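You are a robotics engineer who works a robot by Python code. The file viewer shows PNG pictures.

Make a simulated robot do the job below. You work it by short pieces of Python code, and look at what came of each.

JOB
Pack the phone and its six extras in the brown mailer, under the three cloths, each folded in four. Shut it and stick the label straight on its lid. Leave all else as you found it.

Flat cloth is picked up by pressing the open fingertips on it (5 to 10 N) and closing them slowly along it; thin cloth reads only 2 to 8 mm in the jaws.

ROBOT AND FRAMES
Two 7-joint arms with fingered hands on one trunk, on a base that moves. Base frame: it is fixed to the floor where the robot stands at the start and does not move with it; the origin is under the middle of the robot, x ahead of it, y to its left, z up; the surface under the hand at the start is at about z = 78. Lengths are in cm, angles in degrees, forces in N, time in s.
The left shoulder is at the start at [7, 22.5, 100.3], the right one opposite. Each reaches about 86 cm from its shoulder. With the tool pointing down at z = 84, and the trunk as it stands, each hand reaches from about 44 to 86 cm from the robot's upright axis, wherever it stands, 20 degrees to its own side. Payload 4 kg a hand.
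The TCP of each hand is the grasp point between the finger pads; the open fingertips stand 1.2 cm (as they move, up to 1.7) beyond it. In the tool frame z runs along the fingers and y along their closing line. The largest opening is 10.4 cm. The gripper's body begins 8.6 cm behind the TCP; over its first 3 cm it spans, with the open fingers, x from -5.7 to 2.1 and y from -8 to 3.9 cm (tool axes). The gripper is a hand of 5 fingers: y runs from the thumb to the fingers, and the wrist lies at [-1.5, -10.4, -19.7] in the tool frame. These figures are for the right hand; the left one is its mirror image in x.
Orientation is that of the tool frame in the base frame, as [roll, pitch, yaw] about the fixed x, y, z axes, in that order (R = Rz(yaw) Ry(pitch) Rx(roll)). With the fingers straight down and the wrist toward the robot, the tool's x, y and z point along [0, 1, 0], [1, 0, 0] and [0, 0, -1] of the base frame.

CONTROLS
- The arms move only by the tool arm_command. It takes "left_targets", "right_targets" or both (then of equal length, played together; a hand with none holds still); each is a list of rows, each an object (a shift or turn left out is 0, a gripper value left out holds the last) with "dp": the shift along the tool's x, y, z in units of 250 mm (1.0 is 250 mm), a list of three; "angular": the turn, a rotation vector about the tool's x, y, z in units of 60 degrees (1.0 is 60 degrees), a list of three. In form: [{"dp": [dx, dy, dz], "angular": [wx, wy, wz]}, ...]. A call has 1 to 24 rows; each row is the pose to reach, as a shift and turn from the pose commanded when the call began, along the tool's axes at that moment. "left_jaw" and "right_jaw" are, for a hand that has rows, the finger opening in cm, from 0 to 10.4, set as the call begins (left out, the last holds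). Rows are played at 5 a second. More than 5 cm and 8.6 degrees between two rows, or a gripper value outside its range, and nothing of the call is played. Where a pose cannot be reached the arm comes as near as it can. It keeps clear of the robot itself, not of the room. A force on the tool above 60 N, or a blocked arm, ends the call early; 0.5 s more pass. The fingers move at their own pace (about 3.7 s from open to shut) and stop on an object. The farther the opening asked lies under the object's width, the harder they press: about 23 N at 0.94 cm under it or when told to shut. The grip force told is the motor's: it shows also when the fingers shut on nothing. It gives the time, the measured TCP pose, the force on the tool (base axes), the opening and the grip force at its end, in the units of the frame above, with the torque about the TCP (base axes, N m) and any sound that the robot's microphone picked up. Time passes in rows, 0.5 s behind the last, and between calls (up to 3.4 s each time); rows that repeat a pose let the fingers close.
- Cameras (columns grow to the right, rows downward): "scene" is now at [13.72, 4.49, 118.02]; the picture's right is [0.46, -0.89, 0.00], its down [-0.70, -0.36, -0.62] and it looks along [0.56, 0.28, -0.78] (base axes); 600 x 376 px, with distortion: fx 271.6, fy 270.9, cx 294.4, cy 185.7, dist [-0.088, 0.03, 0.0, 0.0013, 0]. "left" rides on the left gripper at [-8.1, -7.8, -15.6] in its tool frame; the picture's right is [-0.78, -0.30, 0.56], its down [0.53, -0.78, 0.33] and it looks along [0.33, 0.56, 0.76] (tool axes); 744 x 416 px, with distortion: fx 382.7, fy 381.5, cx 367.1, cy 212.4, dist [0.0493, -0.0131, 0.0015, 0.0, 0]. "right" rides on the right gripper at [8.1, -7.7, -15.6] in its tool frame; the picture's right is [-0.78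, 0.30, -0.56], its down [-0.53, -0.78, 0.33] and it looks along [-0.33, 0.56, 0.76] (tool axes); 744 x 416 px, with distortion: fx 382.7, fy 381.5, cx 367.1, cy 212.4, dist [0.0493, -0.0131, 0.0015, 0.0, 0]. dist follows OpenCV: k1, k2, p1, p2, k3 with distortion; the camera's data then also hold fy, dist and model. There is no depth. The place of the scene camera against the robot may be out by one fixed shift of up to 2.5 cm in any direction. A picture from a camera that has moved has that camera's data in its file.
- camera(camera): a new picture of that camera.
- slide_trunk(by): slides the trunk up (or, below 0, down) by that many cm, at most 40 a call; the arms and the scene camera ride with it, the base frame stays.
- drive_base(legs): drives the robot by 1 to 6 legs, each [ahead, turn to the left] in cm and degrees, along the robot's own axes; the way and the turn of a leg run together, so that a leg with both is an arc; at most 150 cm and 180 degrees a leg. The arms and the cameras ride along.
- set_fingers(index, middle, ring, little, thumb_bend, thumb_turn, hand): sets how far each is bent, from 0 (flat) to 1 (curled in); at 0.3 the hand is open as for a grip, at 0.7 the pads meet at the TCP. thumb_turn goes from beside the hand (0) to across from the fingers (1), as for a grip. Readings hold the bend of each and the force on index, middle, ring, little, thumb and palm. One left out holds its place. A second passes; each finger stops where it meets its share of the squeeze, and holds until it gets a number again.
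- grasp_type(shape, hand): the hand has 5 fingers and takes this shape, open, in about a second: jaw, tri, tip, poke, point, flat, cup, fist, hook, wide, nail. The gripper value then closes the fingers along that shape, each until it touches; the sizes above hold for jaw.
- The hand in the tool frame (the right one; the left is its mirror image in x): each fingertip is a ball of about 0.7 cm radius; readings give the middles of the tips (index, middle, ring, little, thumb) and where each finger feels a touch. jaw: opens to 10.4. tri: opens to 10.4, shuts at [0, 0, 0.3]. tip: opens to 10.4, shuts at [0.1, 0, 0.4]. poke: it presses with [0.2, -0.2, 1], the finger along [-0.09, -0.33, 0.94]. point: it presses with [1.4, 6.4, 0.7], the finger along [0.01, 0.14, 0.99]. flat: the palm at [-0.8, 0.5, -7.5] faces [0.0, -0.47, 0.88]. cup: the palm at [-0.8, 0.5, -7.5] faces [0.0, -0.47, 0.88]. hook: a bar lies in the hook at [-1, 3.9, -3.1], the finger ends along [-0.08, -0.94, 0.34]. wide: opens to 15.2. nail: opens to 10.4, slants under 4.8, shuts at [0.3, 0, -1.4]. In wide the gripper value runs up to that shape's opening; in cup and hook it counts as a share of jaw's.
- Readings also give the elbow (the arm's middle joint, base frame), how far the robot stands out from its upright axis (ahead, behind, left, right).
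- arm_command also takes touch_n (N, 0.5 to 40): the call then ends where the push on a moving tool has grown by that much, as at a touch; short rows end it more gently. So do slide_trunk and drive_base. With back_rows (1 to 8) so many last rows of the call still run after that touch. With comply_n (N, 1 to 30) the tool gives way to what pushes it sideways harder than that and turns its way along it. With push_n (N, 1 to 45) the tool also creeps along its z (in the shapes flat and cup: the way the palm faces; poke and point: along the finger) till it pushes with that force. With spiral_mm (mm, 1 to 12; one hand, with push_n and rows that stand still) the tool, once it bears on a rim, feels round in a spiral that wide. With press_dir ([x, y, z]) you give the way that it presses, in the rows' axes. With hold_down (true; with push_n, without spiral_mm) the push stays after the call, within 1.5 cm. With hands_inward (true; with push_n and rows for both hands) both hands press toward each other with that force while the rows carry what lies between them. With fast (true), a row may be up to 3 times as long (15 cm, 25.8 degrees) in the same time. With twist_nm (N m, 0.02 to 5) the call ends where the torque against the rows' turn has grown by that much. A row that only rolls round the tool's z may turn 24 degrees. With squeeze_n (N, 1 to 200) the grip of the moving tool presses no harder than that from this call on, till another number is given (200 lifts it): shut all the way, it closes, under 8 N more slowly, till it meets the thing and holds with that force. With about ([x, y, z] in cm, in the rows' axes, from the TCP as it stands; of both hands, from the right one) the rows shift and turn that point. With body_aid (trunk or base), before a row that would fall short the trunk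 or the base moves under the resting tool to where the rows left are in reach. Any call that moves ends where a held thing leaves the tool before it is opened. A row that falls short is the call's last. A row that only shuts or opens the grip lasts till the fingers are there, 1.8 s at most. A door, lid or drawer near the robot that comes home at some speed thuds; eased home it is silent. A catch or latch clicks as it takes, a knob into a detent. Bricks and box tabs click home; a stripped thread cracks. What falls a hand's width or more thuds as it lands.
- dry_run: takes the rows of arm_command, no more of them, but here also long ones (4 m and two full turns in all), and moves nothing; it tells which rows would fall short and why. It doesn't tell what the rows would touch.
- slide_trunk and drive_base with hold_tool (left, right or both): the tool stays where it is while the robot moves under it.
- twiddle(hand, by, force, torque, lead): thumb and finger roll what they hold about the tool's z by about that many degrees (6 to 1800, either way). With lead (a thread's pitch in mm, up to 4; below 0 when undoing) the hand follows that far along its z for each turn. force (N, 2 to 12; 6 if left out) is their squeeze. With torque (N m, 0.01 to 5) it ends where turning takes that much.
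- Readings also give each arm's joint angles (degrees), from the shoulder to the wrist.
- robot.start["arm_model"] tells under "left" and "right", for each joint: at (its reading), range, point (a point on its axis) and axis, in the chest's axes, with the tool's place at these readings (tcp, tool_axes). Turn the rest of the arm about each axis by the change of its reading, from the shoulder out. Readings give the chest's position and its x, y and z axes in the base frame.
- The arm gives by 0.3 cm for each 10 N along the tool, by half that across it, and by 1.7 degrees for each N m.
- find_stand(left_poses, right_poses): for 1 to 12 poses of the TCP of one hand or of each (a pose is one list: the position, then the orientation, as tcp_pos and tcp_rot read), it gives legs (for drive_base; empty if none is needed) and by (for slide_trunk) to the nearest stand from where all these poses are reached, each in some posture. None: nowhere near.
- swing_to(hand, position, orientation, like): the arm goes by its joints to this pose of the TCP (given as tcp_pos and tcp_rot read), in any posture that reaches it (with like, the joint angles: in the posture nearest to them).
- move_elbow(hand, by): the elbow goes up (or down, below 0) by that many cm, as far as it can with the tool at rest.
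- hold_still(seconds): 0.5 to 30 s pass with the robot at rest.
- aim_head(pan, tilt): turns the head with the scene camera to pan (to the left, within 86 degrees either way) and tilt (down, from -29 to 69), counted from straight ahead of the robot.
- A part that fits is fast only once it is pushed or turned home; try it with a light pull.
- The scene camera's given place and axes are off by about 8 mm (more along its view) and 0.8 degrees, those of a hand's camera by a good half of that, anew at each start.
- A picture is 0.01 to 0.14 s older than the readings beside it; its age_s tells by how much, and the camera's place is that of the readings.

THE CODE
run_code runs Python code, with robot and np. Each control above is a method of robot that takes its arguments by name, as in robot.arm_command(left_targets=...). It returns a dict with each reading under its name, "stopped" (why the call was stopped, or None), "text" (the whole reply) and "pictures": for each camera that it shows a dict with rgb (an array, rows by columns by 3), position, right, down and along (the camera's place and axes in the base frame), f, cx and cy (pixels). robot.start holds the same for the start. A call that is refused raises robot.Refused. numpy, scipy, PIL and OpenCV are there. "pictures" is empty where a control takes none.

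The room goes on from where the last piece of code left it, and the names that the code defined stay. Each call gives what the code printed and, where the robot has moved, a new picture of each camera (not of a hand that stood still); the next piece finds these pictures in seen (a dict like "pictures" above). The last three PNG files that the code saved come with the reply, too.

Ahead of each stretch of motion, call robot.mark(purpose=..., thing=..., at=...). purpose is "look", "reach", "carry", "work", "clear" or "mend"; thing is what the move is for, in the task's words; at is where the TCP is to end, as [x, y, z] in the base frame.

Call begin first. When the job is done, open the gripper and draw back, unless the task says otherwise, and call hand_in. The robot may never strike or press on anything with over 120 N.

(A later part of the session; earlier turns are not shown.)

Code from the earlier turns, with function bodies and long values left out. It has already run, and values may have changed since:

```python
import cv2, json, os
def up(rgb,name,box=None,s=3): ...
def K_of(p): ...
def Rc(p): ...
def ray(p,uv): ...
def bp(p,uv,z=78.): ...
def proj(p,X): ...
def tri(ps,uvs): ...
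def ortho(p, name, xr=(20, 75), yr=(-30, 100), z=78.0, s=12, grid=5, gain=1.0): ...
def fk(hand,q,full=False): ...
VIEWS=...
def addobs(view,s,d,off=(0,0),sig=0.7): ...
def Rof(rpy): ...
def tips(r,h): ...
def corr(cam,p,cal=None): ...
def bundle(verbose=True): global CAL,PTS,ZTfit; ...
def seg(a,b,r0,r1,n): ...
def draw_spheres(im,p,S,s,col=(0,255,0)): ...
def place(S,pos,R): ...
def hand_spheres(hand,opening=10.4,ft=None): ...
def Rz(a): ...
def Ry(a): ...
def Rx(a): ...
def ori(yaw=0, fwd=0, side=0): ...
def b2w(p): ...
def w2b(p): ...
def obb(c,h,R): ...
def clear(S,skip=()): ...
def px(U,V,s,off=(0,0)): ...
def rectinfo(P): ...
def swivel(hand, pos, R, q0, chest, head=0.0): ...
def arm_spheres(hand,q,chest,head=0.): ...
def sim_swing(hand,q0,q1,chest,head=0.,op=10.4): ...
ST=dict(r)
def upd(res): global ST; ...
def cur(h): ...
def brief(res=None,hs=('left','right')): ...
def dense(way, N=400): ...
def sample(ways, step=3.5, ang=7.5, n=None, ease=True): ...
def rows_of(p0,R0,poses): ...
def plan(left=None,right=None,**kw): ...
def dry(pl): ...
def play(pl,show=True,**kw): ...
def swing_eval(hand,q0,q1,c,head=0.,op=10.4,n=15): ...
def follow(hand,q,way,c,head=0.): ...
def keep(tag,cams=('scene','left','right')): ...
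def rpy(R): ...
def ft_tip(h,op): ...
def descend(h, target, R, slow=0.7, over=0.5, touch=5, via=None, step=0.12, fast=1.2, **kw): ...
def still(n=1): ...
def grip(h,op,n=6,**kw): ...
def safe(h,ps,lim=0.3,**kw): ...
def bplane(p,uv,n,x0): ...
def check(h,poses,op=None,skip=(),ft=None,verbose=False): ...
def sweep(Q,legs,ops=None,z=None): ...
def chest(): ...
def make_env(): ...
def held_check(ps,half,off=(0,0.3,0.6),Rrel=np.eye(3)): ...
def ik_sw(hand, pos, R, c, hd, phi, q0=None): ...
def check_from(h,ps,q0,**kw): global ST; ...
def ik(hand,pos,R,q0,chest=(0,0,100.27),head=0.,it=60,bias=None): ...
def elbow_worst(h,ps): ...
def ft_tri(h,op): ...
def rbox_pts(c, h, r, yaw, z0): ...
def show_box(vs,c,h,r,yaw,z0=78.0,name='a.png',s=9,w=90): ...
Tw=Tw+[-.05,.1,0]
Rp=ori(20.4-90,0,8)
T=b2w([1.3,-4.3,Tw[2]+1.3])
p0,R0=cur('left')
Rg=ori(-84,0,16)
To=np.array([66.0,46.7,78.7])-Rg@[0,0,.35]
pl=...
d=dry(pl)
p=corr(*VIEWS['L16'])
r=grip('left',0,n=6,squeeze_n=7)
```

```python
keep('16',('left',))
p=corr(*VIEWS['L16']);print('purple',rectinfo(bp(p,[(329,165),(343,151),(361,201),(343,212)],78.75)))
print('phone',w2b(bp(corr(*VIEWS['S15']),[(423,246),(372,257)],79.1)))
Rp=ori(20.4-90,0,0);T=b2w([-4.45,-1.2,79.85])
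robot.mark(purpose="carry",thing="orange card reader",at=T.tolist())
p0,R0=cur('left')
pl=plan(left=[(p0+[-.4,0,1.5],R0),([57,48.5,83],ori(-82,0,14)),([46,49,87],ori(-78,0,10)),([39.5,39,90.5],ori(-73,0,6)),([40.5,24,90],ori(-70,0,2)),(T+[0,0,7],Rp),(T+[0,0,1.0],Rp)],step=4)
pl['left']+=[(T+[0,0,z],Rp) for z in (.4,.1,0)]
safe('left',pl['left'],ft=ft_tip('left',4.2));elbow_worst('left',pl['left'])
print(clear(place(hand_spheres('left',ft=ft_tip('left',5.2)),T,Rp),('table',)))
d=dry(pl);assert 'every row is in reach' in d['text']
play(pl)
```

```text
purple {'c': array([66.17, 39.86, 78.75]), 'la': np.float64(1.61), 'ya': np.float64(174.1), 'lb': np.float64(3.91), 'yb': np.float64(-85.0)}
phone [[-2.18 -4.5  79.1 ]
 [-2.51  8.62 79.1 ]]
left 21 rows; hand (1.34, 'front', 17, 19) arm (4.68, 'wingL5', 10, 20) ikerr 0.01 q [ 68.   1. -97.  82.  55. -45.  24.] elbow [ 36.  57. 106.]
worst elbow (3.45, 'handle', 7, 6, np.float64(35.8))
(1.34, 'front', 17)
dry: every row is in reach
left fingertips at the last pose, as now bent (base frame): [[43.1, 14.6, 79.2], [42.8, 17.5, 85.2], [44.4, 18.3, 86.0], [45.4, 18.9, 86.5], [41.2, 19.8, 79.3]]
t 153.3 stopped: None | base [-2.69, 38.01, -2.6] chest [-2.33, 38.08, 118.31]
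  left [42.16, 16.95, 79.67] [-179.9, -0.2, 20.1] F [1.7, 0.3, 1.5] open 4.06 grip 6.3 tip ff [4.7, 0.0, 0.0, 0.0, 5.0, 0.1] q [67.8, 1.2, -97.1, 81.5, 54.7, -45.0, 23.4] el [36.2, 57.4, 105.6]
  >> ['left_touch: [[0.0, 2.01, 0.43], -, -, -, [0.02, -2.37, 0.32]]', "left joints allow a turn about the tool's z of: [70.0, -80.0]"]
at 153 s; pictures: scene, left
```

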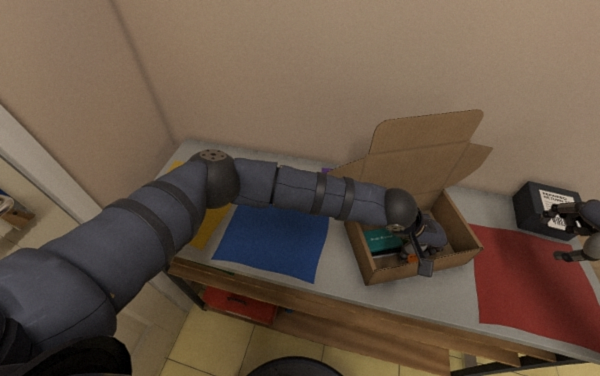

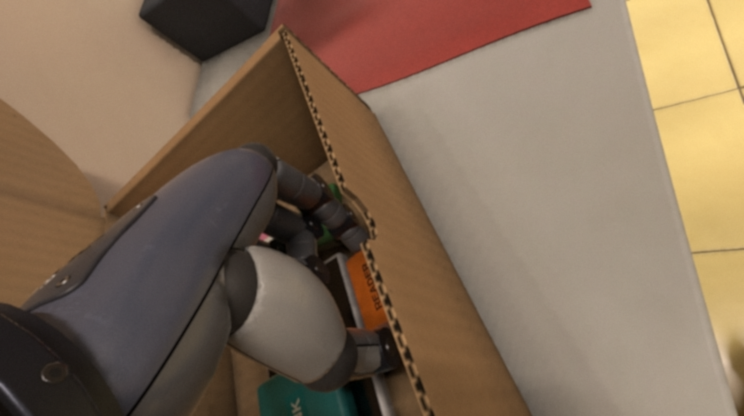

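```python
robot.mark(purpose="clear",thing="orange card reader",at=(T+[0,0,10]).tolist())
grip('left',5.1,n=2)
Rg=ori(-87,0,22);Tu=np.array([66.3,39.4,78.7])-Rg@[0,0,.35]
robot.mark(purpose="reach",thing="purple USB stick",at=Tu.tolist())
pl=plan(left=[(T+[0,0,3],Rp),(T+[-.3,1,8.5],Rp),([39.8,28,90.3],ori(-70,0,4)),([39.8,40,90.5],ori(-74,0,10)),([47,48.5,87.5],ori(-80,0,16)),([58,45,83.5],ori(-85,0,21)),(Tu+[-.3,0.2,1.7],Rg)],step=4)
safe('left',pl['left'],ft=ft_tip('left',6.2));elbow_worst('left',pl['left']);d=dry(pl);assert 'every row is in reach' in d['text']
print(clear(place(hand_spheres('left',ft=ft_tip('left',6.5)),Tu,Rg),('table',)))
play(pl,left_jaw=6.5)
```

```text
t 154.8 stopped: None | base [-2.69, 38.01, -2.6] chest [-2.33, 38.07, 118.31]
  left [42.18, 16.95, 79.67] [-179.8, -0.2, 20.1] F [1.9, -0.1, 1.2] open 5.02 grip 0.1 tip ff [0.0, 0.0, 0.0, 0.1, 0.1, 0.0] q [67.9, 1.3, -97.1, 81.5, 54.7, -45.0, 23.4] el [36.2, 57.4, 105.6]
  >> ['left_mean force: [1.78, 0.11, 1.32]', 'right_mean force: [0.75, -0.59, -0.94]', "left joints allow a turn about the tool's z of: [70.0, -80.0]"]
left 18 rows; hand (1.03, 'wall', 43, 17) arm (4.99, 'wingL4', 10, 0) ikerr 0.01 q [ 73.  21. -94.  59. 103. -34. -65.] elbow [ 36.  68. 109.]
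worst elbow (3.57, 'handle', 7, 10, np.float64(35.1))
dry: every row is in reach
left fingertips at the last pose, as now bent (base frame): [[66.1, 36.5, 80.3], [64.8, 40.1, 85.4], [66.0, 40.5, 86.8], [66.8, 40.5, 88.0], [65.7, 43.1, 80.4]]
(0.72, 'wall', 43)
t 158.9 stopped: None | base [-2.69, 38.01, -2.6] chest [-2.35, 38.11, 118.31]
  left [65.82, 39.64, 80.64] [179.8, -21.9, 3.1] F [0.4, -0.5, -0.7] open 6.5 grip 0.1 tip ff [0.0, 0.0, 0.1, 0.0, 0.1, 0.0] q [72.6, 20.7, -93.7, 58.9, 102.4, -34.2, -65.2] el [36.3, 68.5, 108.7]
  >> ["left joints allow a turn about the tool's z of: [40.0, -10.0]"]
at 159 s; pictures: scene, left
```

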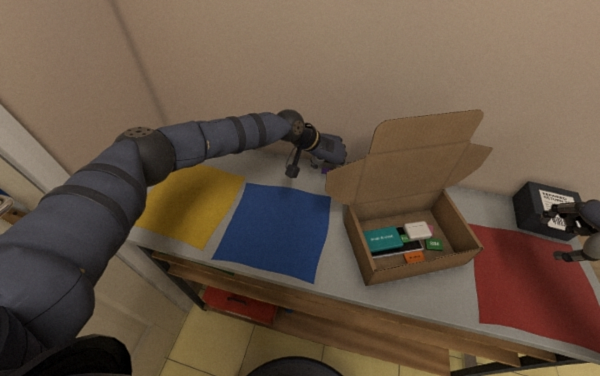

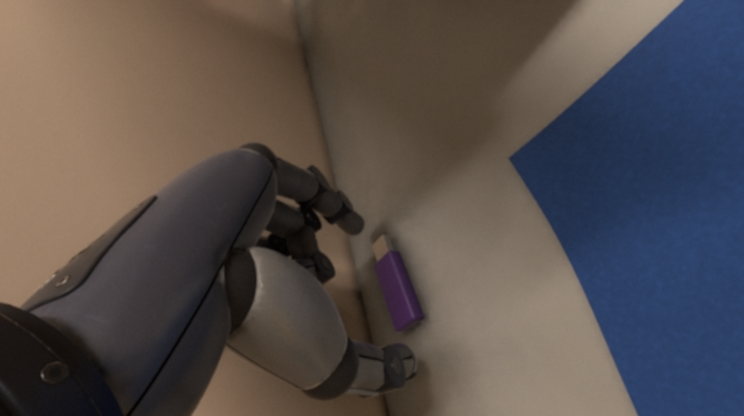

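```python
keep('17',('scene','left'))
p=corr(*VIEWS['L17']);print('purple',rectinfo(bp(p,[(376,262),(394,251),(418,317),(398,331)],78.72)),bp(p,[(378,239)],78.6))
play({'left':[(Tu+[0,0,z],Rg) for z in (1.0,.4,.05,-.08)]},touch_n=8,show=False);print(tips(ST,'left')[[0,4]])
r=grip('left',0,n=8,squeeze_n=6);print(tips(ST,'left')[[0,4]])
```

```text
purple {'c': array([65.95, 39.81, 78.72]), 'la': np.float64(1.72), 'ya': np.float64(176.1), 'lb': np.float64(3.94), 'yb': np.float64(-89.2)} [66.18 36.54 78.6 ]
[[66.63 35.59 78.75]
 [66.08 43.52 78.76]]
t 163.0 stopped: None | base [-2.69, 38.01, -2.6] chest [-2.37, 38.08, 118.28]
  left [66.15, 39.42, 79.08] [-179.7, -21.9, 2.9] F [0.8, -0.7, 4.1] open 4.92 grip 6.0 tip ff [5.9, 0.0, 0.1, 0.0, 5.7, 0.0] q [70.8, 18.8, -92.8, 55.2, 102.8, -34.2, -67.7] el [36.3, 67.4, 107.7]
  >> ['left_mean force: [0.9, -0.83, 3.98]', 'left_touch: [[0.04, 2.82, 0.56], -, -, -, [-0.03, -2.7, 0.33]]', 'right_mean force: [0.4, 0.77, -1.32]', "left joints allow a turn about the tool's z of: [40.0, -10.0]"]
[[66.57 36.23 78.8 ]
 [66.12 42.56 78.85]]
at 163 s; pictures: scene, left
```

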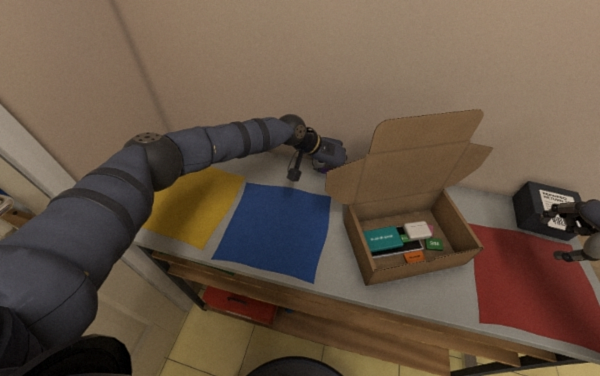

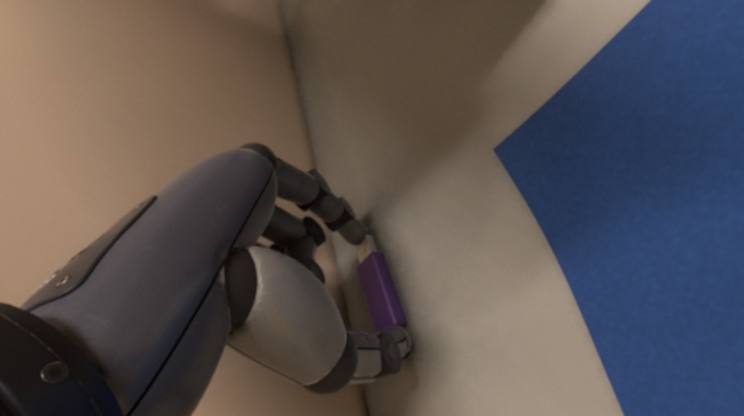

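```python
Rp=ori(20.4-90,0,0);T=b2w([-4.2,5.7,79.8])
robot.mark(purpose="carry",thing="purple USB stick",at=T.tolist())
p0,R0=cur('left')
pl=plan(left=[(p0+[-.5,0.2,1.3],R0),([58,45,82],ori(-85,0,19)),([47,49,85.5],ori(-80,0,12)),([39.5,41,90],ori(-74,0,6)),([39.3,28,90],ori(-70,0,2)),(T+[0,0,7],Rp),(T+[0,0,1.0],Rp)],step=4)
pl['left']+=[(T+[0,0,z],Rp) for z in (.4,.1,0)]
safe('left',pl['left'],ft=ft_tip('left',5));elbow_worst('left',pl['left'])
print(clear(place(hand_spheres('left',ft=ft_tip('left',5.9)),T,Rp),('table',)))
d=dry(pl);assert 'every row is in reach' in d['text']
play(pl)
```

```text
left 20 rows; hand (1.23, 'sideL', 51, 16) arm (3.52, 'sideL', 16, 19) ikerr 0.01 q [  71.   12. -102.   97.   50.  -43.   32.] elbow [ 37.  64. 107.]
worst elbow (3.57, 'handle', 7, 6, np.float64(37.7))
(1.07, 'sideL', 51)
dry: every row is in reach
left fingertips at the last pose, as now bent (base frame): [[41.4, 20.5, 79.3], [40.9, 24.0, 85.5], [42.3, 24.8, 86.1], [43.4, 25.3, 86.6], [39.0, 26.5, 79.3]]
t 164.1 stopped: stopped in row 3 (left hand): the held thing left the tool; the commanded pose is now the measured one | base [-2.68, 38.01, -2.6] chest [-2.28, 38.02, 118.39]
  left [59.9, 43.82, 81.49] [-179.9, -19.9, 4.5] F [-0.2, 0.1, 0.1] open 1.99 grip 0.0 tip ff [0.0, 0.0, 0.1, 0.0, 0.1, 0.0] q [75.8, 33.8, -99.7, 80.2, 93.1, -30.5, -48.8] el [34.1, 75.6, 111.1]
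  >> ["left joints allow a turn about the tool's z of: [140.0, 0.0]", 'stopped in row 3 (left hand): the held thing left the tool; the commanded pose is now the measured one']
at 164 s; pictures: scene, left
```

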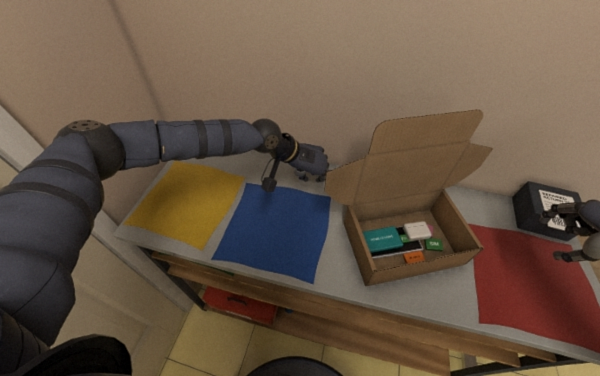

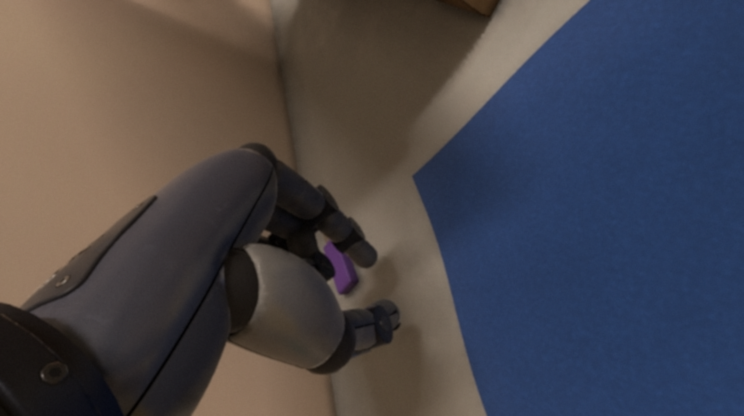

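```python
keep('18',('left',));p=corr(*VIEWS['L18'])
ortho(p,'a.png',xr=(58,73),yr=(34,50),z=78.75,s=50,grid=1,gain=1.6)
up(p['rgb'],'b.png',box=(290,210,410,330),s=8)
for c_ in ([66,41,79.1],[65,41.5,79.1]):
  for yaw in (-10,-20,-30,-40,-50,-60):
    print(c_,yaw,[(s,)+clear(place(hand_spheres('left',ft=ft_tip('left',3.4)),c_,ori(yaw,0,s)),('table',))[:2] for s in (10,20,30,40)])
```

```text
[66, 41, 79.1] -10 [(10, -0.35, 'wall'), (20, -0.29, 'wall'), (30, -0.25, 'wall'), (40, -1.13, 'lid')]
[66, 41, 79.1] -20 [(10, -0.13, 'wall'), (20, 0.05, 'wall'), (30, -0.72, 'lid'), (40, -1.72, 'lid')]
[66, 41, 79.1] -30 [(10, -0.4, 'wall'), (20, -0.08, 'lid'), (30, -1.59, 'lid'), (40, -2.06, 'back')]
[66, 41, 79.1] -40 [(10, -0.68, 'wall'), (20, -0.18, 'wingL1'), (30, -1.89, 'wingL1'), (40, -2.19, 'sideL')]
[66, 41, 79.1] -50 [(10, -0.85, 'wall'), (20, 0.15, 'wingL3'), (30, -1.54, 'wingL3'), (40, -0.58, 'wingL5')]
[66, 41, 79.1] -60 [(10, -0.89, 'wall'), (20, 0.28, 'wall'), (30, 0.37, 'wingL4'), (40, 1.45, 'wingL5')]
[65, 41.5, 79.1] -10 [(10, 0.69, 'wall'), (20, 0.74, 'wall'), (30, -0.37, 'lid'), (40, -1.9, 'lid')]
[65, 41.5, 79.1] -20 [(10, 0.91, 'wall'), (20, -0.21, 'lid'), (30, -1.48, 'lid'), (40, -2.43, 'wingL0')]
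[65, 41.5, 79.1] -30 [(10, 0.64, 'wall'), (20, -0.81, 'lid'), (30, -2.25, 'lid'), (40, -2.54, 'wingL2')]
[65, 41.5, 79.1] -40 [(10, 0.35, 'wall'), (20, -0.94, 'wingL2'), (30, -1.85, 'wingL1'), (40, -2.19, 'wingL4')]
[65, 41.5, 79.1] -50 [(10, 0.19, 'wall'), (20, -0.61, 'wingL4'), (30, -1.55, 'wingL3'), (40, -1.09, 'wingL5')]
[65, 41.5, 79.1] -60 [(10, 0.15, 'wall'), (20, 0.6, 'wingL5'), (30, 0.72, 'wingL4'), (40, 1.34, 'wingL5')]
at 164 s; pictures: a.png, b.png
```

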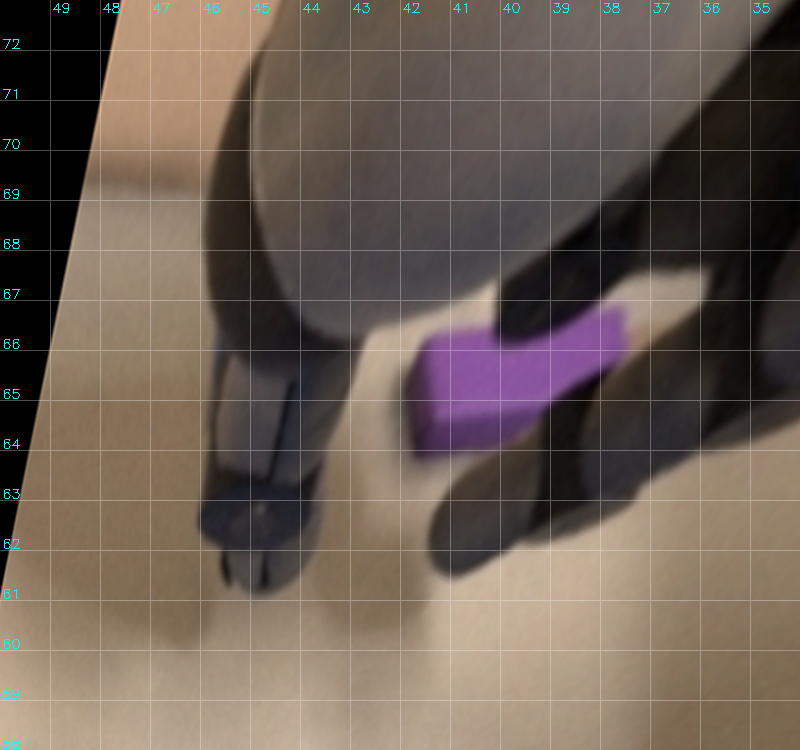

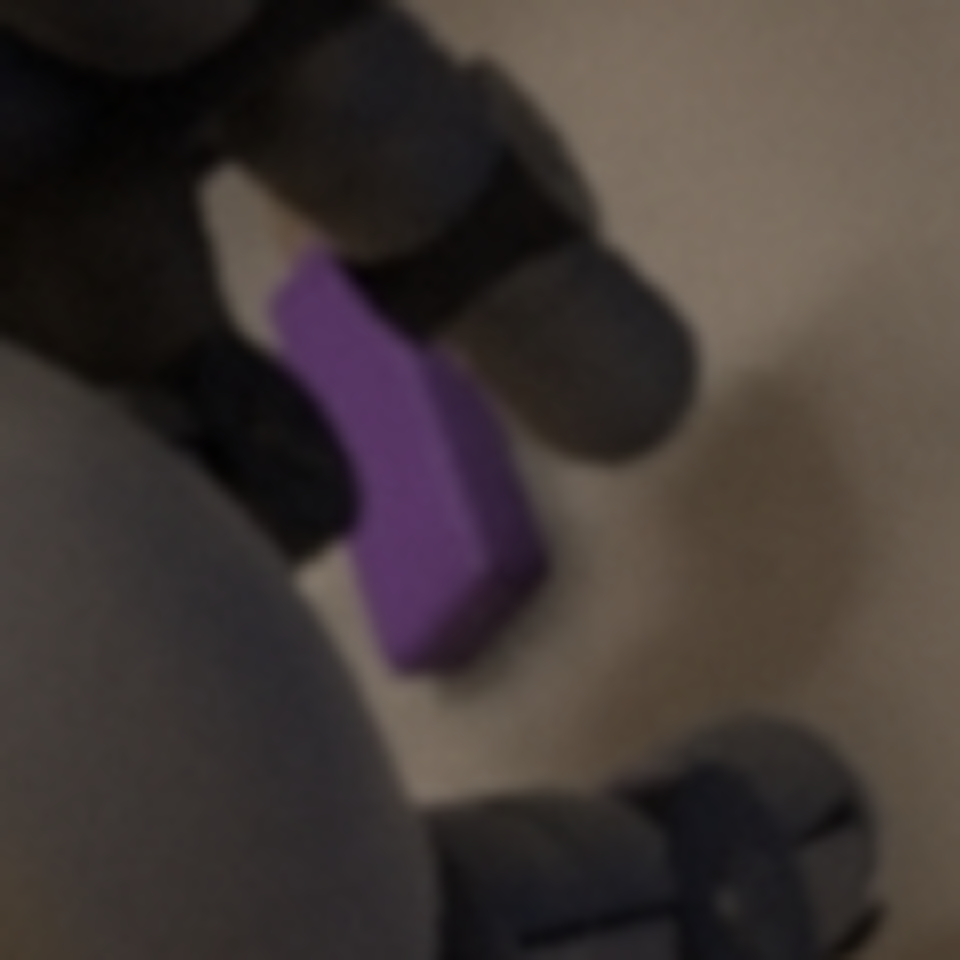

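```python
print(hand_spheres('left',ft=ft_tip('left',2.8))[[19,27,35,43]])
for yaw in (5,0,-5,-10):
  for fwd in (0,3):
    Rg=ori(yaw,fwd,5);Tu=np.array([65.45,39.6,78.72])-Rg@[0,0,.35]
    S=place(hand_spheres('left',ft=ft_tip('left',2.8)),Tu,Rg)
    print(yaw,fwd,clear(S,('table',)),clear(S,('table','wall')))
Rg=ori(-2,2,5);Tu=np.array([65.45,39.6,78.72])-Rg@[0,0,.35]
pl=plan(left=[([62,45.5,82.5],ori(-60,0,12)),([63.5,43.5,82],ori(-25,2,7)),(Tu+[-.5,.6,1.7],Rg)],step=3)
check('left',pl['left']+[(Tu,Rg)],ft=ft_tip('left',2.8),verbose=True);d=dry(pl)
```

```text
[[-0.64  3.8  -3.47  0.9 ]
 [ 0.94  3.65 -3.91  0.9 ]
 [ 2.66  2.99 -3.96  0.9 ]
 [ 4.22  2.15 -4.67  0.9 ]]
5 0 (-0.02, 'wall', 19) (2.62, 'wingL2', 0)
5 3 (0.18, 'wall', 19) (1.63, 'wingL2', 0)
0 0 (0.02, 'wall', 19) (2.88, 'wingL3', 0)
0 3 (0.22, 'wall', 19) (1.92, 'wingL3', 0)
-5 0 (0.09, 'wall', 19) (2.91, 'lid', 56)
-5 3 (0.3, 'wall', 19) (2.15, 'lid', 56)
-10 0 (0.19, 'wall', 19) (2.49, 'lid', 56)
-10 3 (0.4, 'wall', 19) (1.77, 'lid', 56)
0 [60.23 44.2  81.7 ] (6.54, 'wall', 43, 0) (8.61, 'wingL5', 17, 0) [  77.   34. -100.   80.   92.  -30.  -44.] 0.0
1 [60.85 44.85 82.07] (5.58, 'wall', 43, 1) (7.63, 'wingL5', 17, 1) [  78.   34. -102.   80.   88.  -31.  -33.] 0.0
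2 [61.42 45.29 82.36] (4.62, 'wall', 40, 2) (6.48, 'wingL5', 17, 2) [  80.   33. -103.   79.   84.  -31.  -22.] 0.0
3 [61.9  45.49 82.49] (3.85, 'wall', 40, 3) (5.12, 'wingL5', 17, 3) [  81.   33. -105.   79.   79.  -31.  -10.] 0.0
4 [62.29 45.43 82.48] (3.34, 'wall', 40, 4) (3.56, 'wingL5', 17, 4) [  81.   32. -105.   80.   71.  -32.    4.] 0.0
5 [62.59 45.15 82.42] (1.96, 'wingL5', 56, 5) (1.96, 'wingL5', 17, 5) [  80.   31. -105.   80.   63.  -34.   18.] 0.0
6 [62.86 44.71 82.31] (0.63, 'wingL5', 56, 6) (0.63, 'wingL5', 17, 6) [  79.   30. -103.   81.   56.  -37.   30.] 0.0
7 [63.13 44.17 82.18] (0.39, 'wingL5', 56, 7) (0.39, 'wingL5', 17, 7) [  78.   29. -102.   80.   50.  -42.   40.] 0.0
8 [63.45 43.58 82.02] (0.59, 'wingL3', 56, 8) (0.59, 'wingL3', 17, 8) [  77.   27. -100.   80.   46.  -46.   49.] 0.0
9 [63.84 42.84 81.78] (0.98, 'wingL1', 56, 9) (0.98, 'wingL1', 17, 9) [ 76.  24. -99.  78.  42. -51.  57.] 0.0
10 [64.28 41.82 81.4 ] (1.45, 'lid', 56, 10) (1.45, 'lid', 17, 10) [ 75.  21. -98.  75.  40. -56.  64.] 0.0
11 [64.76 40.61 80.94] (0.98, 'wall', 19, 11) (2.14, 'lid', 17, 11) [ 74.  16. -97.  71.  39. -60.  70.] 0.0
12 [64.94 40.17 80.77] (0.73, 'wall', 19, 12) (1.95, 'wingL5', 11, 12) [ 74.  15. -97.  69.  38. -61.  72.] 0.02
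13 [65.44 39.57 79.07] (0.18, 'wall', 19, 13) (1.33, 'wingL5', 11, 13) [ 72.  12. -97.  65.  38. -59.  72.] 0.0
left 14 rows; hand (0.18, 'wall', 19, 13) arm (0.39, 'wingL5', 17, 7) ikerr 0.02 q [ 72.  12. -97.  65.  38. -59.  72.] elbow [ 37.  64. 108.]
dry: every row is in reach
left fingertips at the last pose, as now bent (base frame): [[65.8, 40.1, 80.3], [64.4, 40.7, 85.6], [64.1, 42.3, 86.5], [64.0, 43.3, 87.3], [63.7, 40.3, 80.5]]
at 165 s; pictures: scene, left
```

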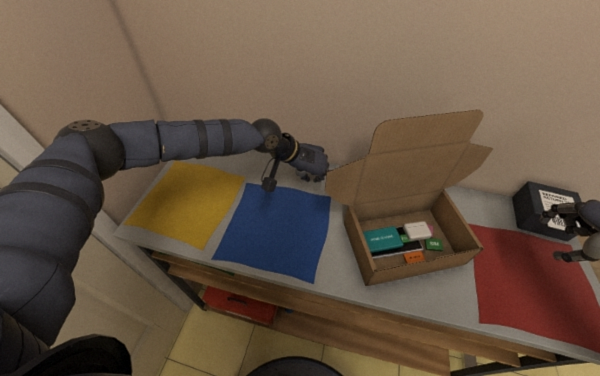

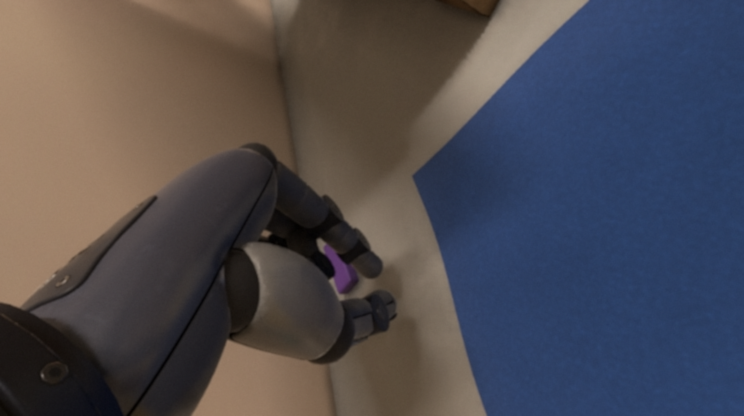

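```python
Rg=ori(-3,1.5,0);Tu=np.array([65.45,39.65,78.72])-Rg@[0,0,.35]
robot.mark(purpose="mend",thing="purple USB stick",at=Tu.tolist())
pl=plan(left=[([62.3,45.5,82.3],ori(-62,0,9)),([63.7,44.3,82],ori(-27,0,2)),(Tu+[-.4,.4,1.6],Rg)],step=3)
safe('left',pl['left']+[(Tu,Rg)],ft=ft_tip('left',2.8),lim=0.1);d=dry(pl);assert 'every row is in reach' in d['text']
play(pl,left_jaw=3.0);print(ST['left_fingertips'])
```

```text
left 14 rows; hand (0.18, 'wall', 19, 13) arm (2.23, 'wingL5', 17, 7) ikerr 0.02 q [  75.   15. -103.   66.   43.  -52.   75.] elbow [ 37.  65. 110.]
dry: every row is in reach
left fingertips at the last pose, as now bent (base frame): [[65.9, 39.9, 80.2], [64.6, 41.0, 85.4], [64.3, 42.6, 86.2], [64.2, 43.7, 86.9], [63.8, 40.2, 80.4]]
t 167.6 stopped: None | base [-2.69, 38.01, -2.6] chest [-2.33, 38.09, 118.42]
  left [64.98, 40.07, 80.7] [178.4, 0.3, 87.0] F [0.1, 0.9, -0.3] open 2.86 grip 0.0 tip ff [0.0, 0.0, 0.0, 0.0, 0.0, 0.0] q [75.8, 16.8, -100.7, 70.1, 42.6, -54.4, 74.4] el [37.2, 66.3, 110.2]
  >> ["left joints allow a turn about the tool's z of: [30.0, -70.0]"]
[[-0.05, 2.08, 0.36], [0.97, -0.37, -4.75], [2.43, -0.69, -5.5], [3.48, -0.73, -6.18], [-0.06, -2.42, 0.28]]
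at 168 s; pictures: scene, left
```

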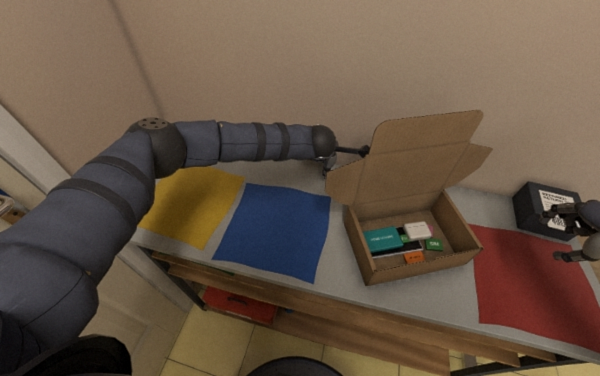

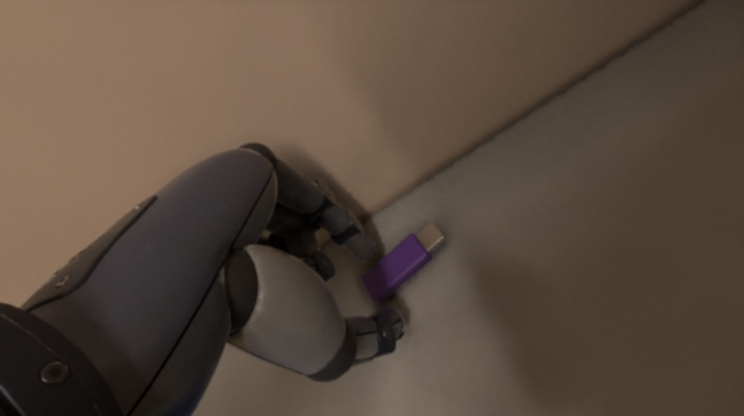

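```python
keep('19',('left',));p=corr(*VIEWS['L19'])
q=bp(p,[(360,276),(412,233),(429,254),(376,298)],78.75);print(q,rectinfo(q));print(bp(p,[(700,3),(380,211)],77.98))
c_=q.mean(0)
Tu=np.array([c_[0]+0.85+0.7+0.25-2.08,c_[1]-0.1,79.05]);print(Tu)
assert 65.2<Tu[0]<65.9
play({'left':[(Tu+[0,0,z],Rg) for z in (1.2,.6,.15,0)]},touch_n=8,show=False);print(tips(ST,'left')[[0,4]],ST['left_finger forces'])
r=grip('left',0,n=6,squeeze_n=6);print(tips(ST,'left')[[0,4]])
```

```text
[[66.67 41.38 78.75]
 [67.05 37.4  78.75]
 [65.4  37.09 78.75]
 [64.95 40.92 78.75]] {'c': array([66.02, 39.2 , 78.75]), 'la': np.float64(3.92), 'ya': np.float64(-83.9), 'lb': np.float64(1.73), 'yb': np.float64(13.1)}
[[68.92 20.84 77.98]
 [70.19 38.87 77.98]]
[65.74 39.1  79.05]
[[67.63 38.84 78.92]
 [63.1  39.04 78.81]] [7.1, 0.1, 0.0, 0.0, 0.6, 0.0]
t 172.0 stopped: None | base [-2.69, 38.01, -2.6] chest [-2.36, 38.07, 118.42]
  left [65.74, 39.11, 79.14] [178.5, -0.2, 86.8] F [0.2, -1.6, 1.8] open 1.3 grip 5.8 tip ff [5.3, 0.1, 0.0, 0.1, 7.0, 0.1] q [74.0, 13.5, -100.5, 64.4, 42.4, -52.6, 72.7] el [37.2, 64.5, 109.1]
  >> ['left_mean force: [-0.77, -0.99, 1.91]', 'left_touch: [[-0.09, 0.73, 0.42], -, -, -, [-0.04, -1.36, 0.46]]', 'right_mean force: [0.48, 0.85, -0.62]', "left joints allow a turn about the tool's z of: [30.0, -60.0]"]
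[[66.91 38.97 78.82]
 [64.06 39.2  78.83]]
at 172 s; pictures: scene, left
```

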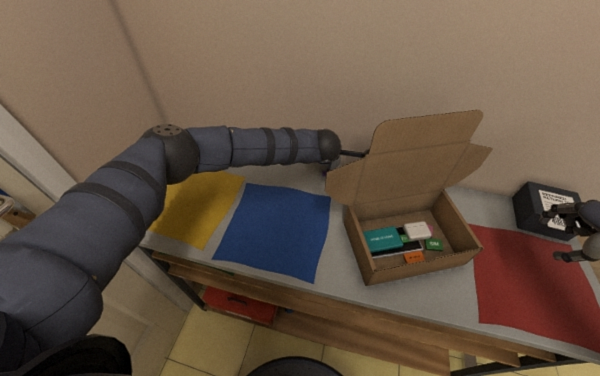

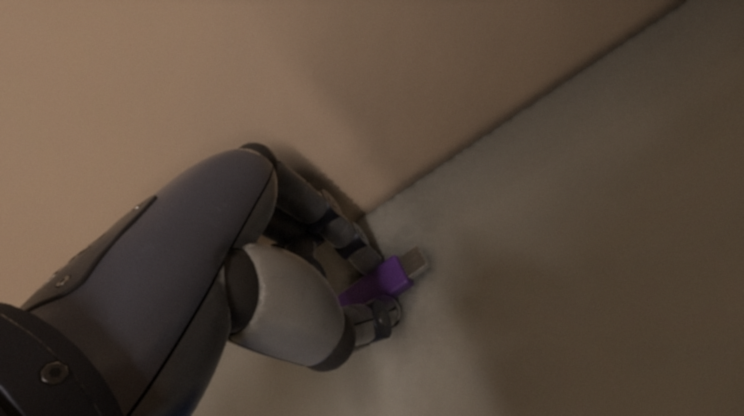

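```python
robot.mark(purpose="carry",thing="purple USB stick",at=b2w([1,4.5,81.7]).tolist())
p0,R0=cur('left')
pl=plan(left=[(p0+[-.6,0.3,1.4],R0),([63.7,44.5,81.5],ori(-25,0,1)),([60,49,81.7],ori(-48,0,0))],step=2.5)
safe('left',pl['left'],ft=ft_tip('left',1.4),lim=0.0);d=dry(pl);assert 'every row is in reach' in d['text']
play(pl)
```

```text
left 8 rows; hand (0.51, 'wall', 27, 0) arm (2.58, 'lid', 17, 1) ikerr 0.01 q [  80.   38. -105.   81.   86.  -31.   -1.] elbow [ 33.  78. 113.]
dry: every row is in reach
left fingertips at the last pose, as now bent (base frame): [[60.7, 48.0, 81.3], [60.5, 49.7, 87.5], [61.5, 51.1, 88.2], [62.3, 51.9, 88.7], [58.9, 50.3, 81.4]]
t 174.0 stopped: None | base [-2.69, 38.01, -2.6] chest [-2.34, 38.1, 118.52]
  left [60.02, 48.93, 81.67] [179.8, -0.1, 42.1] F [1.2, -1.6, -1.2] open 1.25 grip 5.9 tip ff [5.4, 0.0, 0.0, 0.0, 5.4, 0.0] q [78.9, 38.2, -103.4, 80.9, 84.1, -31.5, -0.1] el [33.2, 77.7, 112.8]
  >> ['left_touch: [[-0.14, 0.72, 0.35], -, -, -, [-0.07, -1.04, 0.4]]', "left joints allow a turn about the tool's z of: [0.0, 0.0]"]
at 174 s; pictures: scene, left
```

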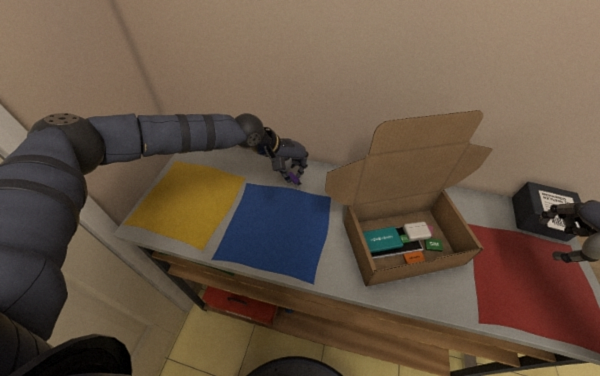

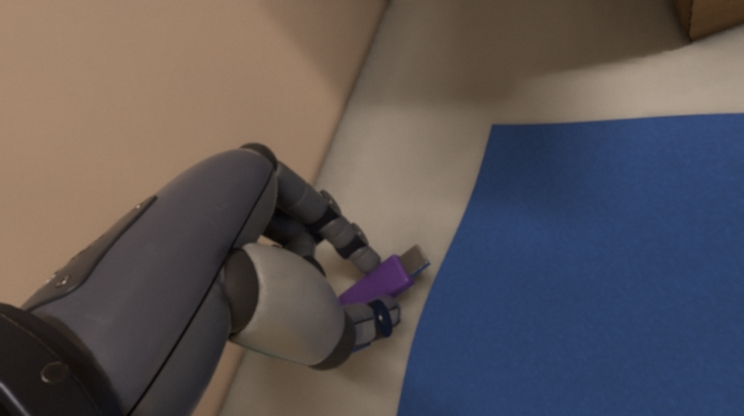

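```python
Rp=ori(-40,0,0);T=b2w([0.8,4.3,81.85])
pl=plan(left=[([47,50,86],ori(-50,0,0)),([39.5,40,90.5],ori(-48,0,0)),([41,29,90.5],ori(-43,0,0)),(T+[0,0,6],Rp),(T+[0,0,1.0],Rp)],step=4)
pl['left']+=[(T+[0,0,z],Rp) for z in (.4,.1,0)]
safe('left',pl['left'],ft=ft_tip('left',2.5));elbow_worst('left',pl['left'])
d=dry(pl);assert 'every row is in reach' in d['text']
play(pl)
```

```text
left 18 rows; hand (0.74, 'lid', 40, 12) arm (5.48, 'lid', 16, 12) ikerr 0.01 q [  73.    9. -101.   95.   38.  -58.   65.] elbow [ 37.  62. 109.]
worst elbow (3.16, 'handle', 7, 4, np.float64(35.2))
dry: every row is in reach
left fingertips at the last pose, as now bent (base frame): [[46.1, 23.1, 81.5], [45.6, 24.7, 87.7], [46.6, 26.1, 88.5], [47.3, 27.1, 88.9], [44.0, 24.9, 81.6]]
t 177.8 stopped: None | base [-2.69, 38.01, -2.6] chest [-2.33, 38.06, 118.44]
  left [45.28, 23.95, 81.83] [-179.8, 0.2, 49.8] F [0.5, 0.1, 2.0] open 1.25 grip 6.1 tip ff [5.4, 0.0, 0.0, 0.1, 5.4, 0.1] q [73.2, 9.4, -101.1, 94.6, 38.6, -57.8, 64.5] el [37.3, 62.1, 108.6]
  >> ['left_touch: [[-0.19, 0.82, 0.46], -, -, -, [-0.01, -1.12, 0.43]]', "left joints allow a turn about the tool's z of: [40.0, -90.0]"]
at 178 s; pictures: scene, left
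```

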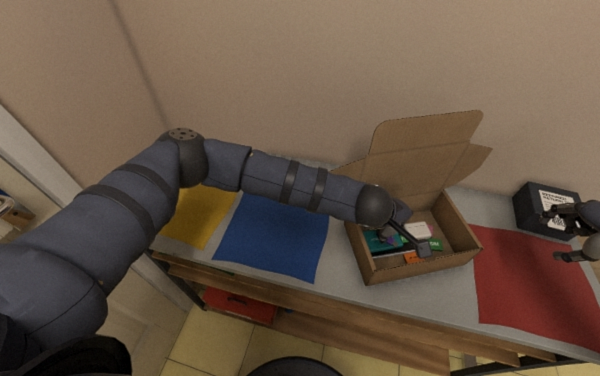

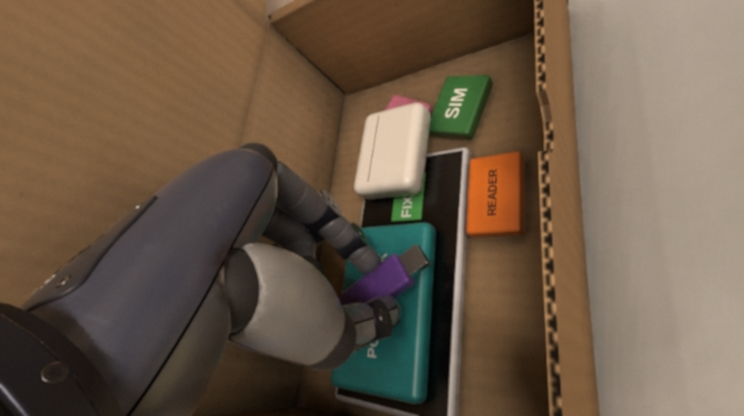

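```python
ZT=77.98
def cmask(rgb,col):
    f=cv2.GaussianBlur(rgb,(0,0),0.8).astype(float)+1;R_,G_,B_=f[...,0],f[...,1],f[...,2]
    if col=='blue': return (B_>1.25*R_)&(B_>1.12*G_)&(B_>35)
    if col=='yellow': return (G_>1.9*B_)&(R_>1.12*G_)&(R_<1.65*G_)&(G_>35)
    if col=='red': return (R_>2.1*G_)&(R_>2.1*B_)&(R_>35)
def outline(p,col,xr,yr,z=78.05,s=10):
    im=ortho(p,None,xr,yr,z,s,grid=0);m=cmask(im,col).astype(np.uint8)
    m=cv2.morphologyEx(m,cv2.MORPH_OPEN,np.ones((3,3)))
    cs,_=cv2.findContours(m,cv2.RETR_EXTERNAL,cv2.CHAIN_APPROX_NONE);c=max(cs,key=cv2.contourArea)[:,0]
    P=np.c_[xr[1]-(c[:,1]+.5)/s,yr[1]-(c[:,0]+.5)/s]
    cor={k:P[(P@np.array(d)).argmax()] for k,d in dict(NR=(-1,-1),NL=(-1,1),FL=(1,1),FR=(1,-1)).items()}
    (cx,cy),(w,h_),a=cv2.minAreaRect(P.astype(np.float32))
    print(col,'area',round(cv2.contourArea(P.astype(np.float32)),1),'rect',np.round([cx,cy,w,h_,a],1),cor)
    return P,cor
Pb,cb=outline(corr(*VIEWS['S17']),'blue',(25,64),(30,70))
Py,cy_=outline(corr(*VIEWS['S17']),'yellow',(25,70),(60,96))
def edge_mid(P,a,b):
    m=(a+b)/2;t=(b-a)/np.linalg.norm(b-a);n=np.array([t[1],-t[0]])
    k=(np.abs((P-m)@t)<0.6)&(np.abs((P-m)@n)<3);return P[k].mean(0)
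print('far mid',edge_mid(Pb,cb['FR'],cb['FL']),'near mid',edge_mid(Pb,cb['NR'],cb['NL']))
ortho(corr(*VIEWS['S17']),'a.png',xr=(26,68),yr=(26,96),z=78.05,s=22,grid=2,gain=1.5)
```

```text
blue area 600.5 rect [45.9 50.7 25.4 25.5 86.6] {'NR': array([32.55, 39.55]), 'NL': array([34.15, 63.95]), 'FL': array([58.25, 62.45]), 'FR': array([57.05, 38.35])}
yellow area 560.9 rect [50.1 77.5 25.4 25.2 81.1] {'NR': array([35.95, 67.35]), 'NL': array([39.25, 88.65]), 'FL': array([58.75, 87.45]), 'FR': array([60.45, 64.35])}
far mid [58.59 50.4 ] near mid [33.75 51.7 ]
at 178 s; pictures: a.png
```

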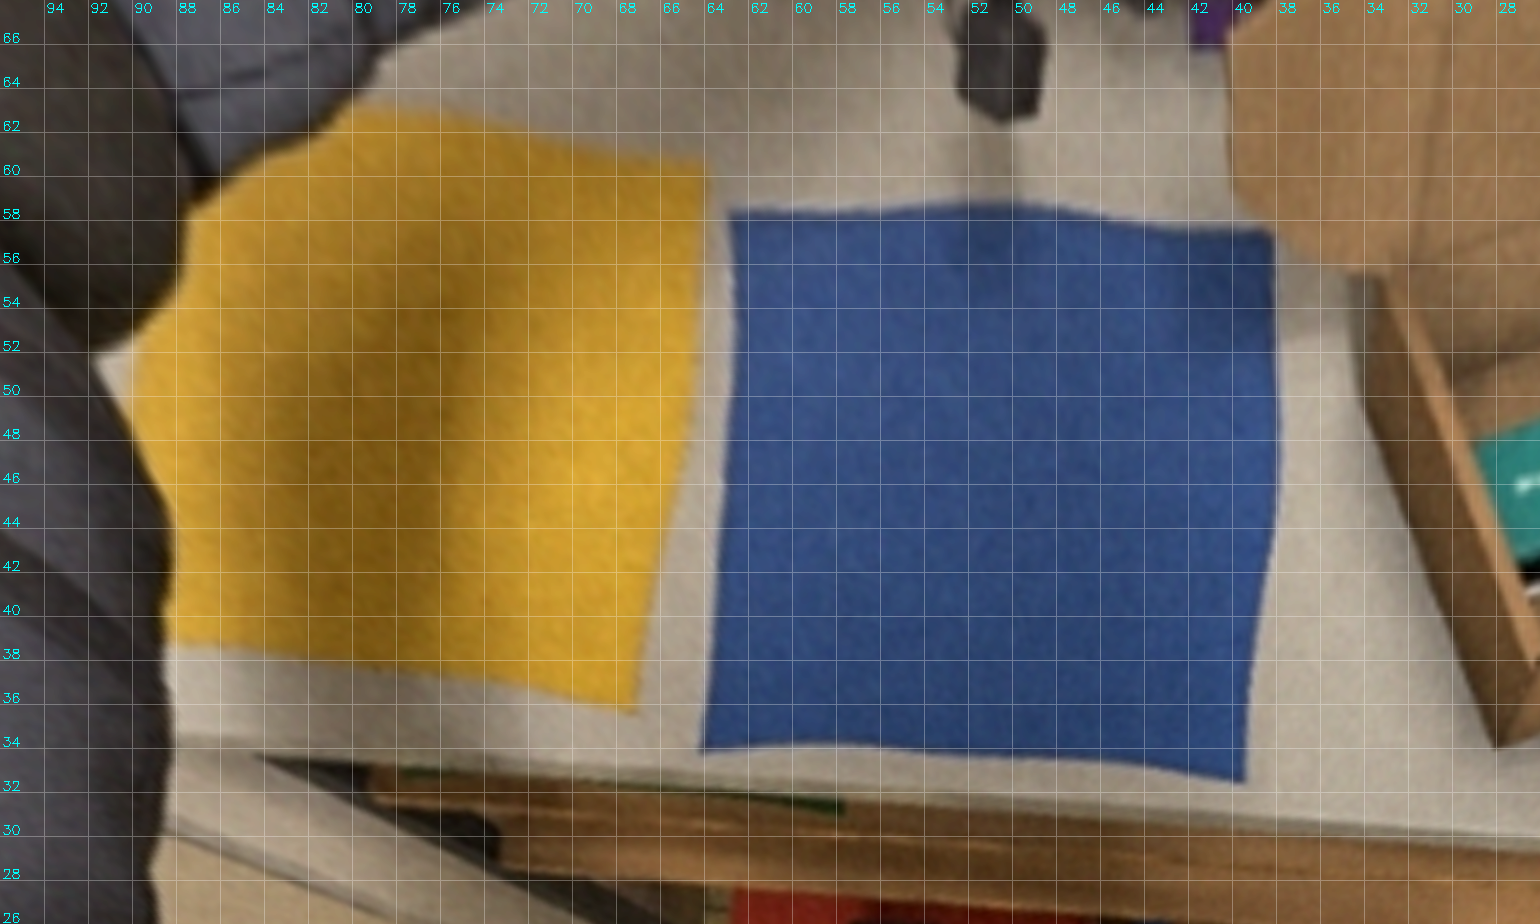

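```python
robot.mark(purpose="clear",thing="purple USB stick",at=(T+[0,0,9]).tolist())
grip('left',2.6,n=2)
Rf=ori(-6);G=np.array([55.5,50.5,79.25])
robot.mark(purpose="reach",thing="blue cloth",at=G.tolist())
pl=plan(left=[(T+[0,0,3],Rp),(T+[-1,1,7.5],Rp),([40,32,90.5],ori(-40)),([40.5,44,90],ori(-32)),([48,52,87],ori(-20)),(G+[-.5,.5,4],Rf)],step=4)
safe('left',pl['left'],ft=ft_tip('left',2.6));elbow_worst('left',pl['left']);d=dry(pl);assert 'every row is in reach' in d['text']
print(clear(place(hand_spheres('left',3.5),G,Rf),('table',)))
play(pl)
upd(robot.grasp_type(shape='jaw',hand='left'))
```

```text
t 179.5 stopped: None | base [-2.69, 38.01, -2.6] chest [-2.33, 38.08, 118.44]
  left [45.28, 23.97, 81.85] [-179.8, 0.2, 49.8] F [0.4, 0.1, 2.2] open 2.3 grip 0.0 tip ff [0.0, 0.1, 0.0, 0.0, 0.0, 0.1] q [73.3, 9.5, -101.0, 94.7, 38.6, -57.8, 64.5] el [37.3, 62.1, 108.6]
  >> ['left_mean force: [0.4, 0.15, 2.15]', 'right_mean force: [0.7, 0.63, -1.03]', "left joints allow a turn about the tool's z of: [40.0, -90.0]"]
left 14 rows; hand (0.72, 'lid', 40, 0) arm (1.77, 'wingL5', 17, 13) ikerr 0 q [ 75.  43. -99. 104.  37. -60.  75.] elbow [ 31.  80. 112.]
worst elbow (3.34, 'handle', 7, 10, np.float64(34.4))
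dry: every row is in reach
left fingertips at the last pose, as now bent (base frame): [[56.8, 50.8, 82.9], [54.6, 51.8, 88.1], [54.5, 53.6, 89.0], [54.4, 54.8, 89.6], [52.8, 51.2, 83.0]]
(1.12, 'wingL5', 56)
t 182.8 stopped: None | base [-2.69, 38.01, -2.6] chest [-2.34, 38.11, 118.36]
  left [54.86, 51.09, 83.34] [-180.0, -0.4, 84.2] F [-0.4, -0.6, 0.7] open 2.3 grip 0.0 tip ff [0.0, 0.0, 0.1, 0.0, 0.0, 0.0] q [75.5, 43.4, -98.8, 104.8, 37.2, -61.1, 75.8] el [31.3, 80.2, 111.7]
  >> ["left joints allow a turn about the tool's z of: [40.0, -130.0]"]
at 184 s; pictures: scene, left
```

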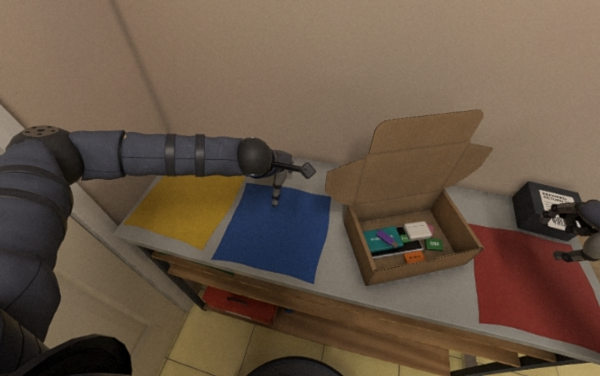

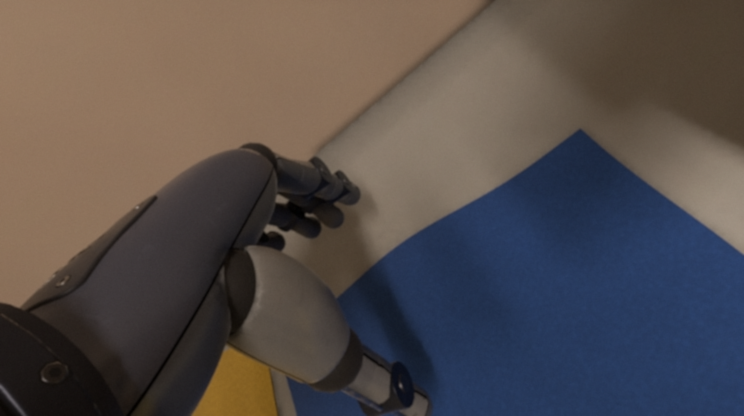

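```python
keep('20',('scene','left'))
print('edge by hand cam',bp(corr(*VIEWS['L20']),[(400,244),(360,277),(581,129)],78.05))
pl=plan(left=[(G+[0,0,1.6],Rf),(G+[0,0,.45],Rf)],n=12)
play(pl,left_jaw=3.6,show=False);print(ST['left_opening'],tips(ST,'left'))
r=upd(robot.arm_command(left_targets=still(6),push_n=7));brief(r,('left',));print(tips(ST,'left'))
```

```text
edge by hand cam [[58.56 50.33 78.05]
 [58.43 54.02 78.05]
 [57.38 38.11 78.05]]
3.7 [[57.96 49.6  79.4 ]
 [58.13 51.17 79.37]
 [58.31 52.84 79.72]
 [58.6  54.42 80.95]
 [52.88 50.71 79.45]]
t 188.1 stopped: None | base [-2.69, 38.01, -2.6] chest [-2.37, 38.07, 118.36]
  left [55.54, 50.39, 79.1] [179.8, 0.2, 84.0] F [0.2, 0.3, 4.9] open 3.7 grip 0.1 jaw ff [0.0, 0.0, 0.1, 0.1, 0.1, 0.0] q [70.4, 40.5, -99.0, 98.9, 32.8, -56.9, 77.0] el [31.5, 78.9, 109.2]
  >> ['left_mean force: [0.13, -0.61, 2.48]', 'right_mean force: [1.56, -0.19, 0.3]', "left joints allow a turn about the tool's z of: [40.0, -140.0]"]
[[58.   49.56 78.76]
 [58.18 51.16 78.7 ]
 [58.36 52.8  79.08]
 [58.64 54.37 80.31]
 [52.93 50.67 78.77]]
at 188 s; pictures: scene, left
```

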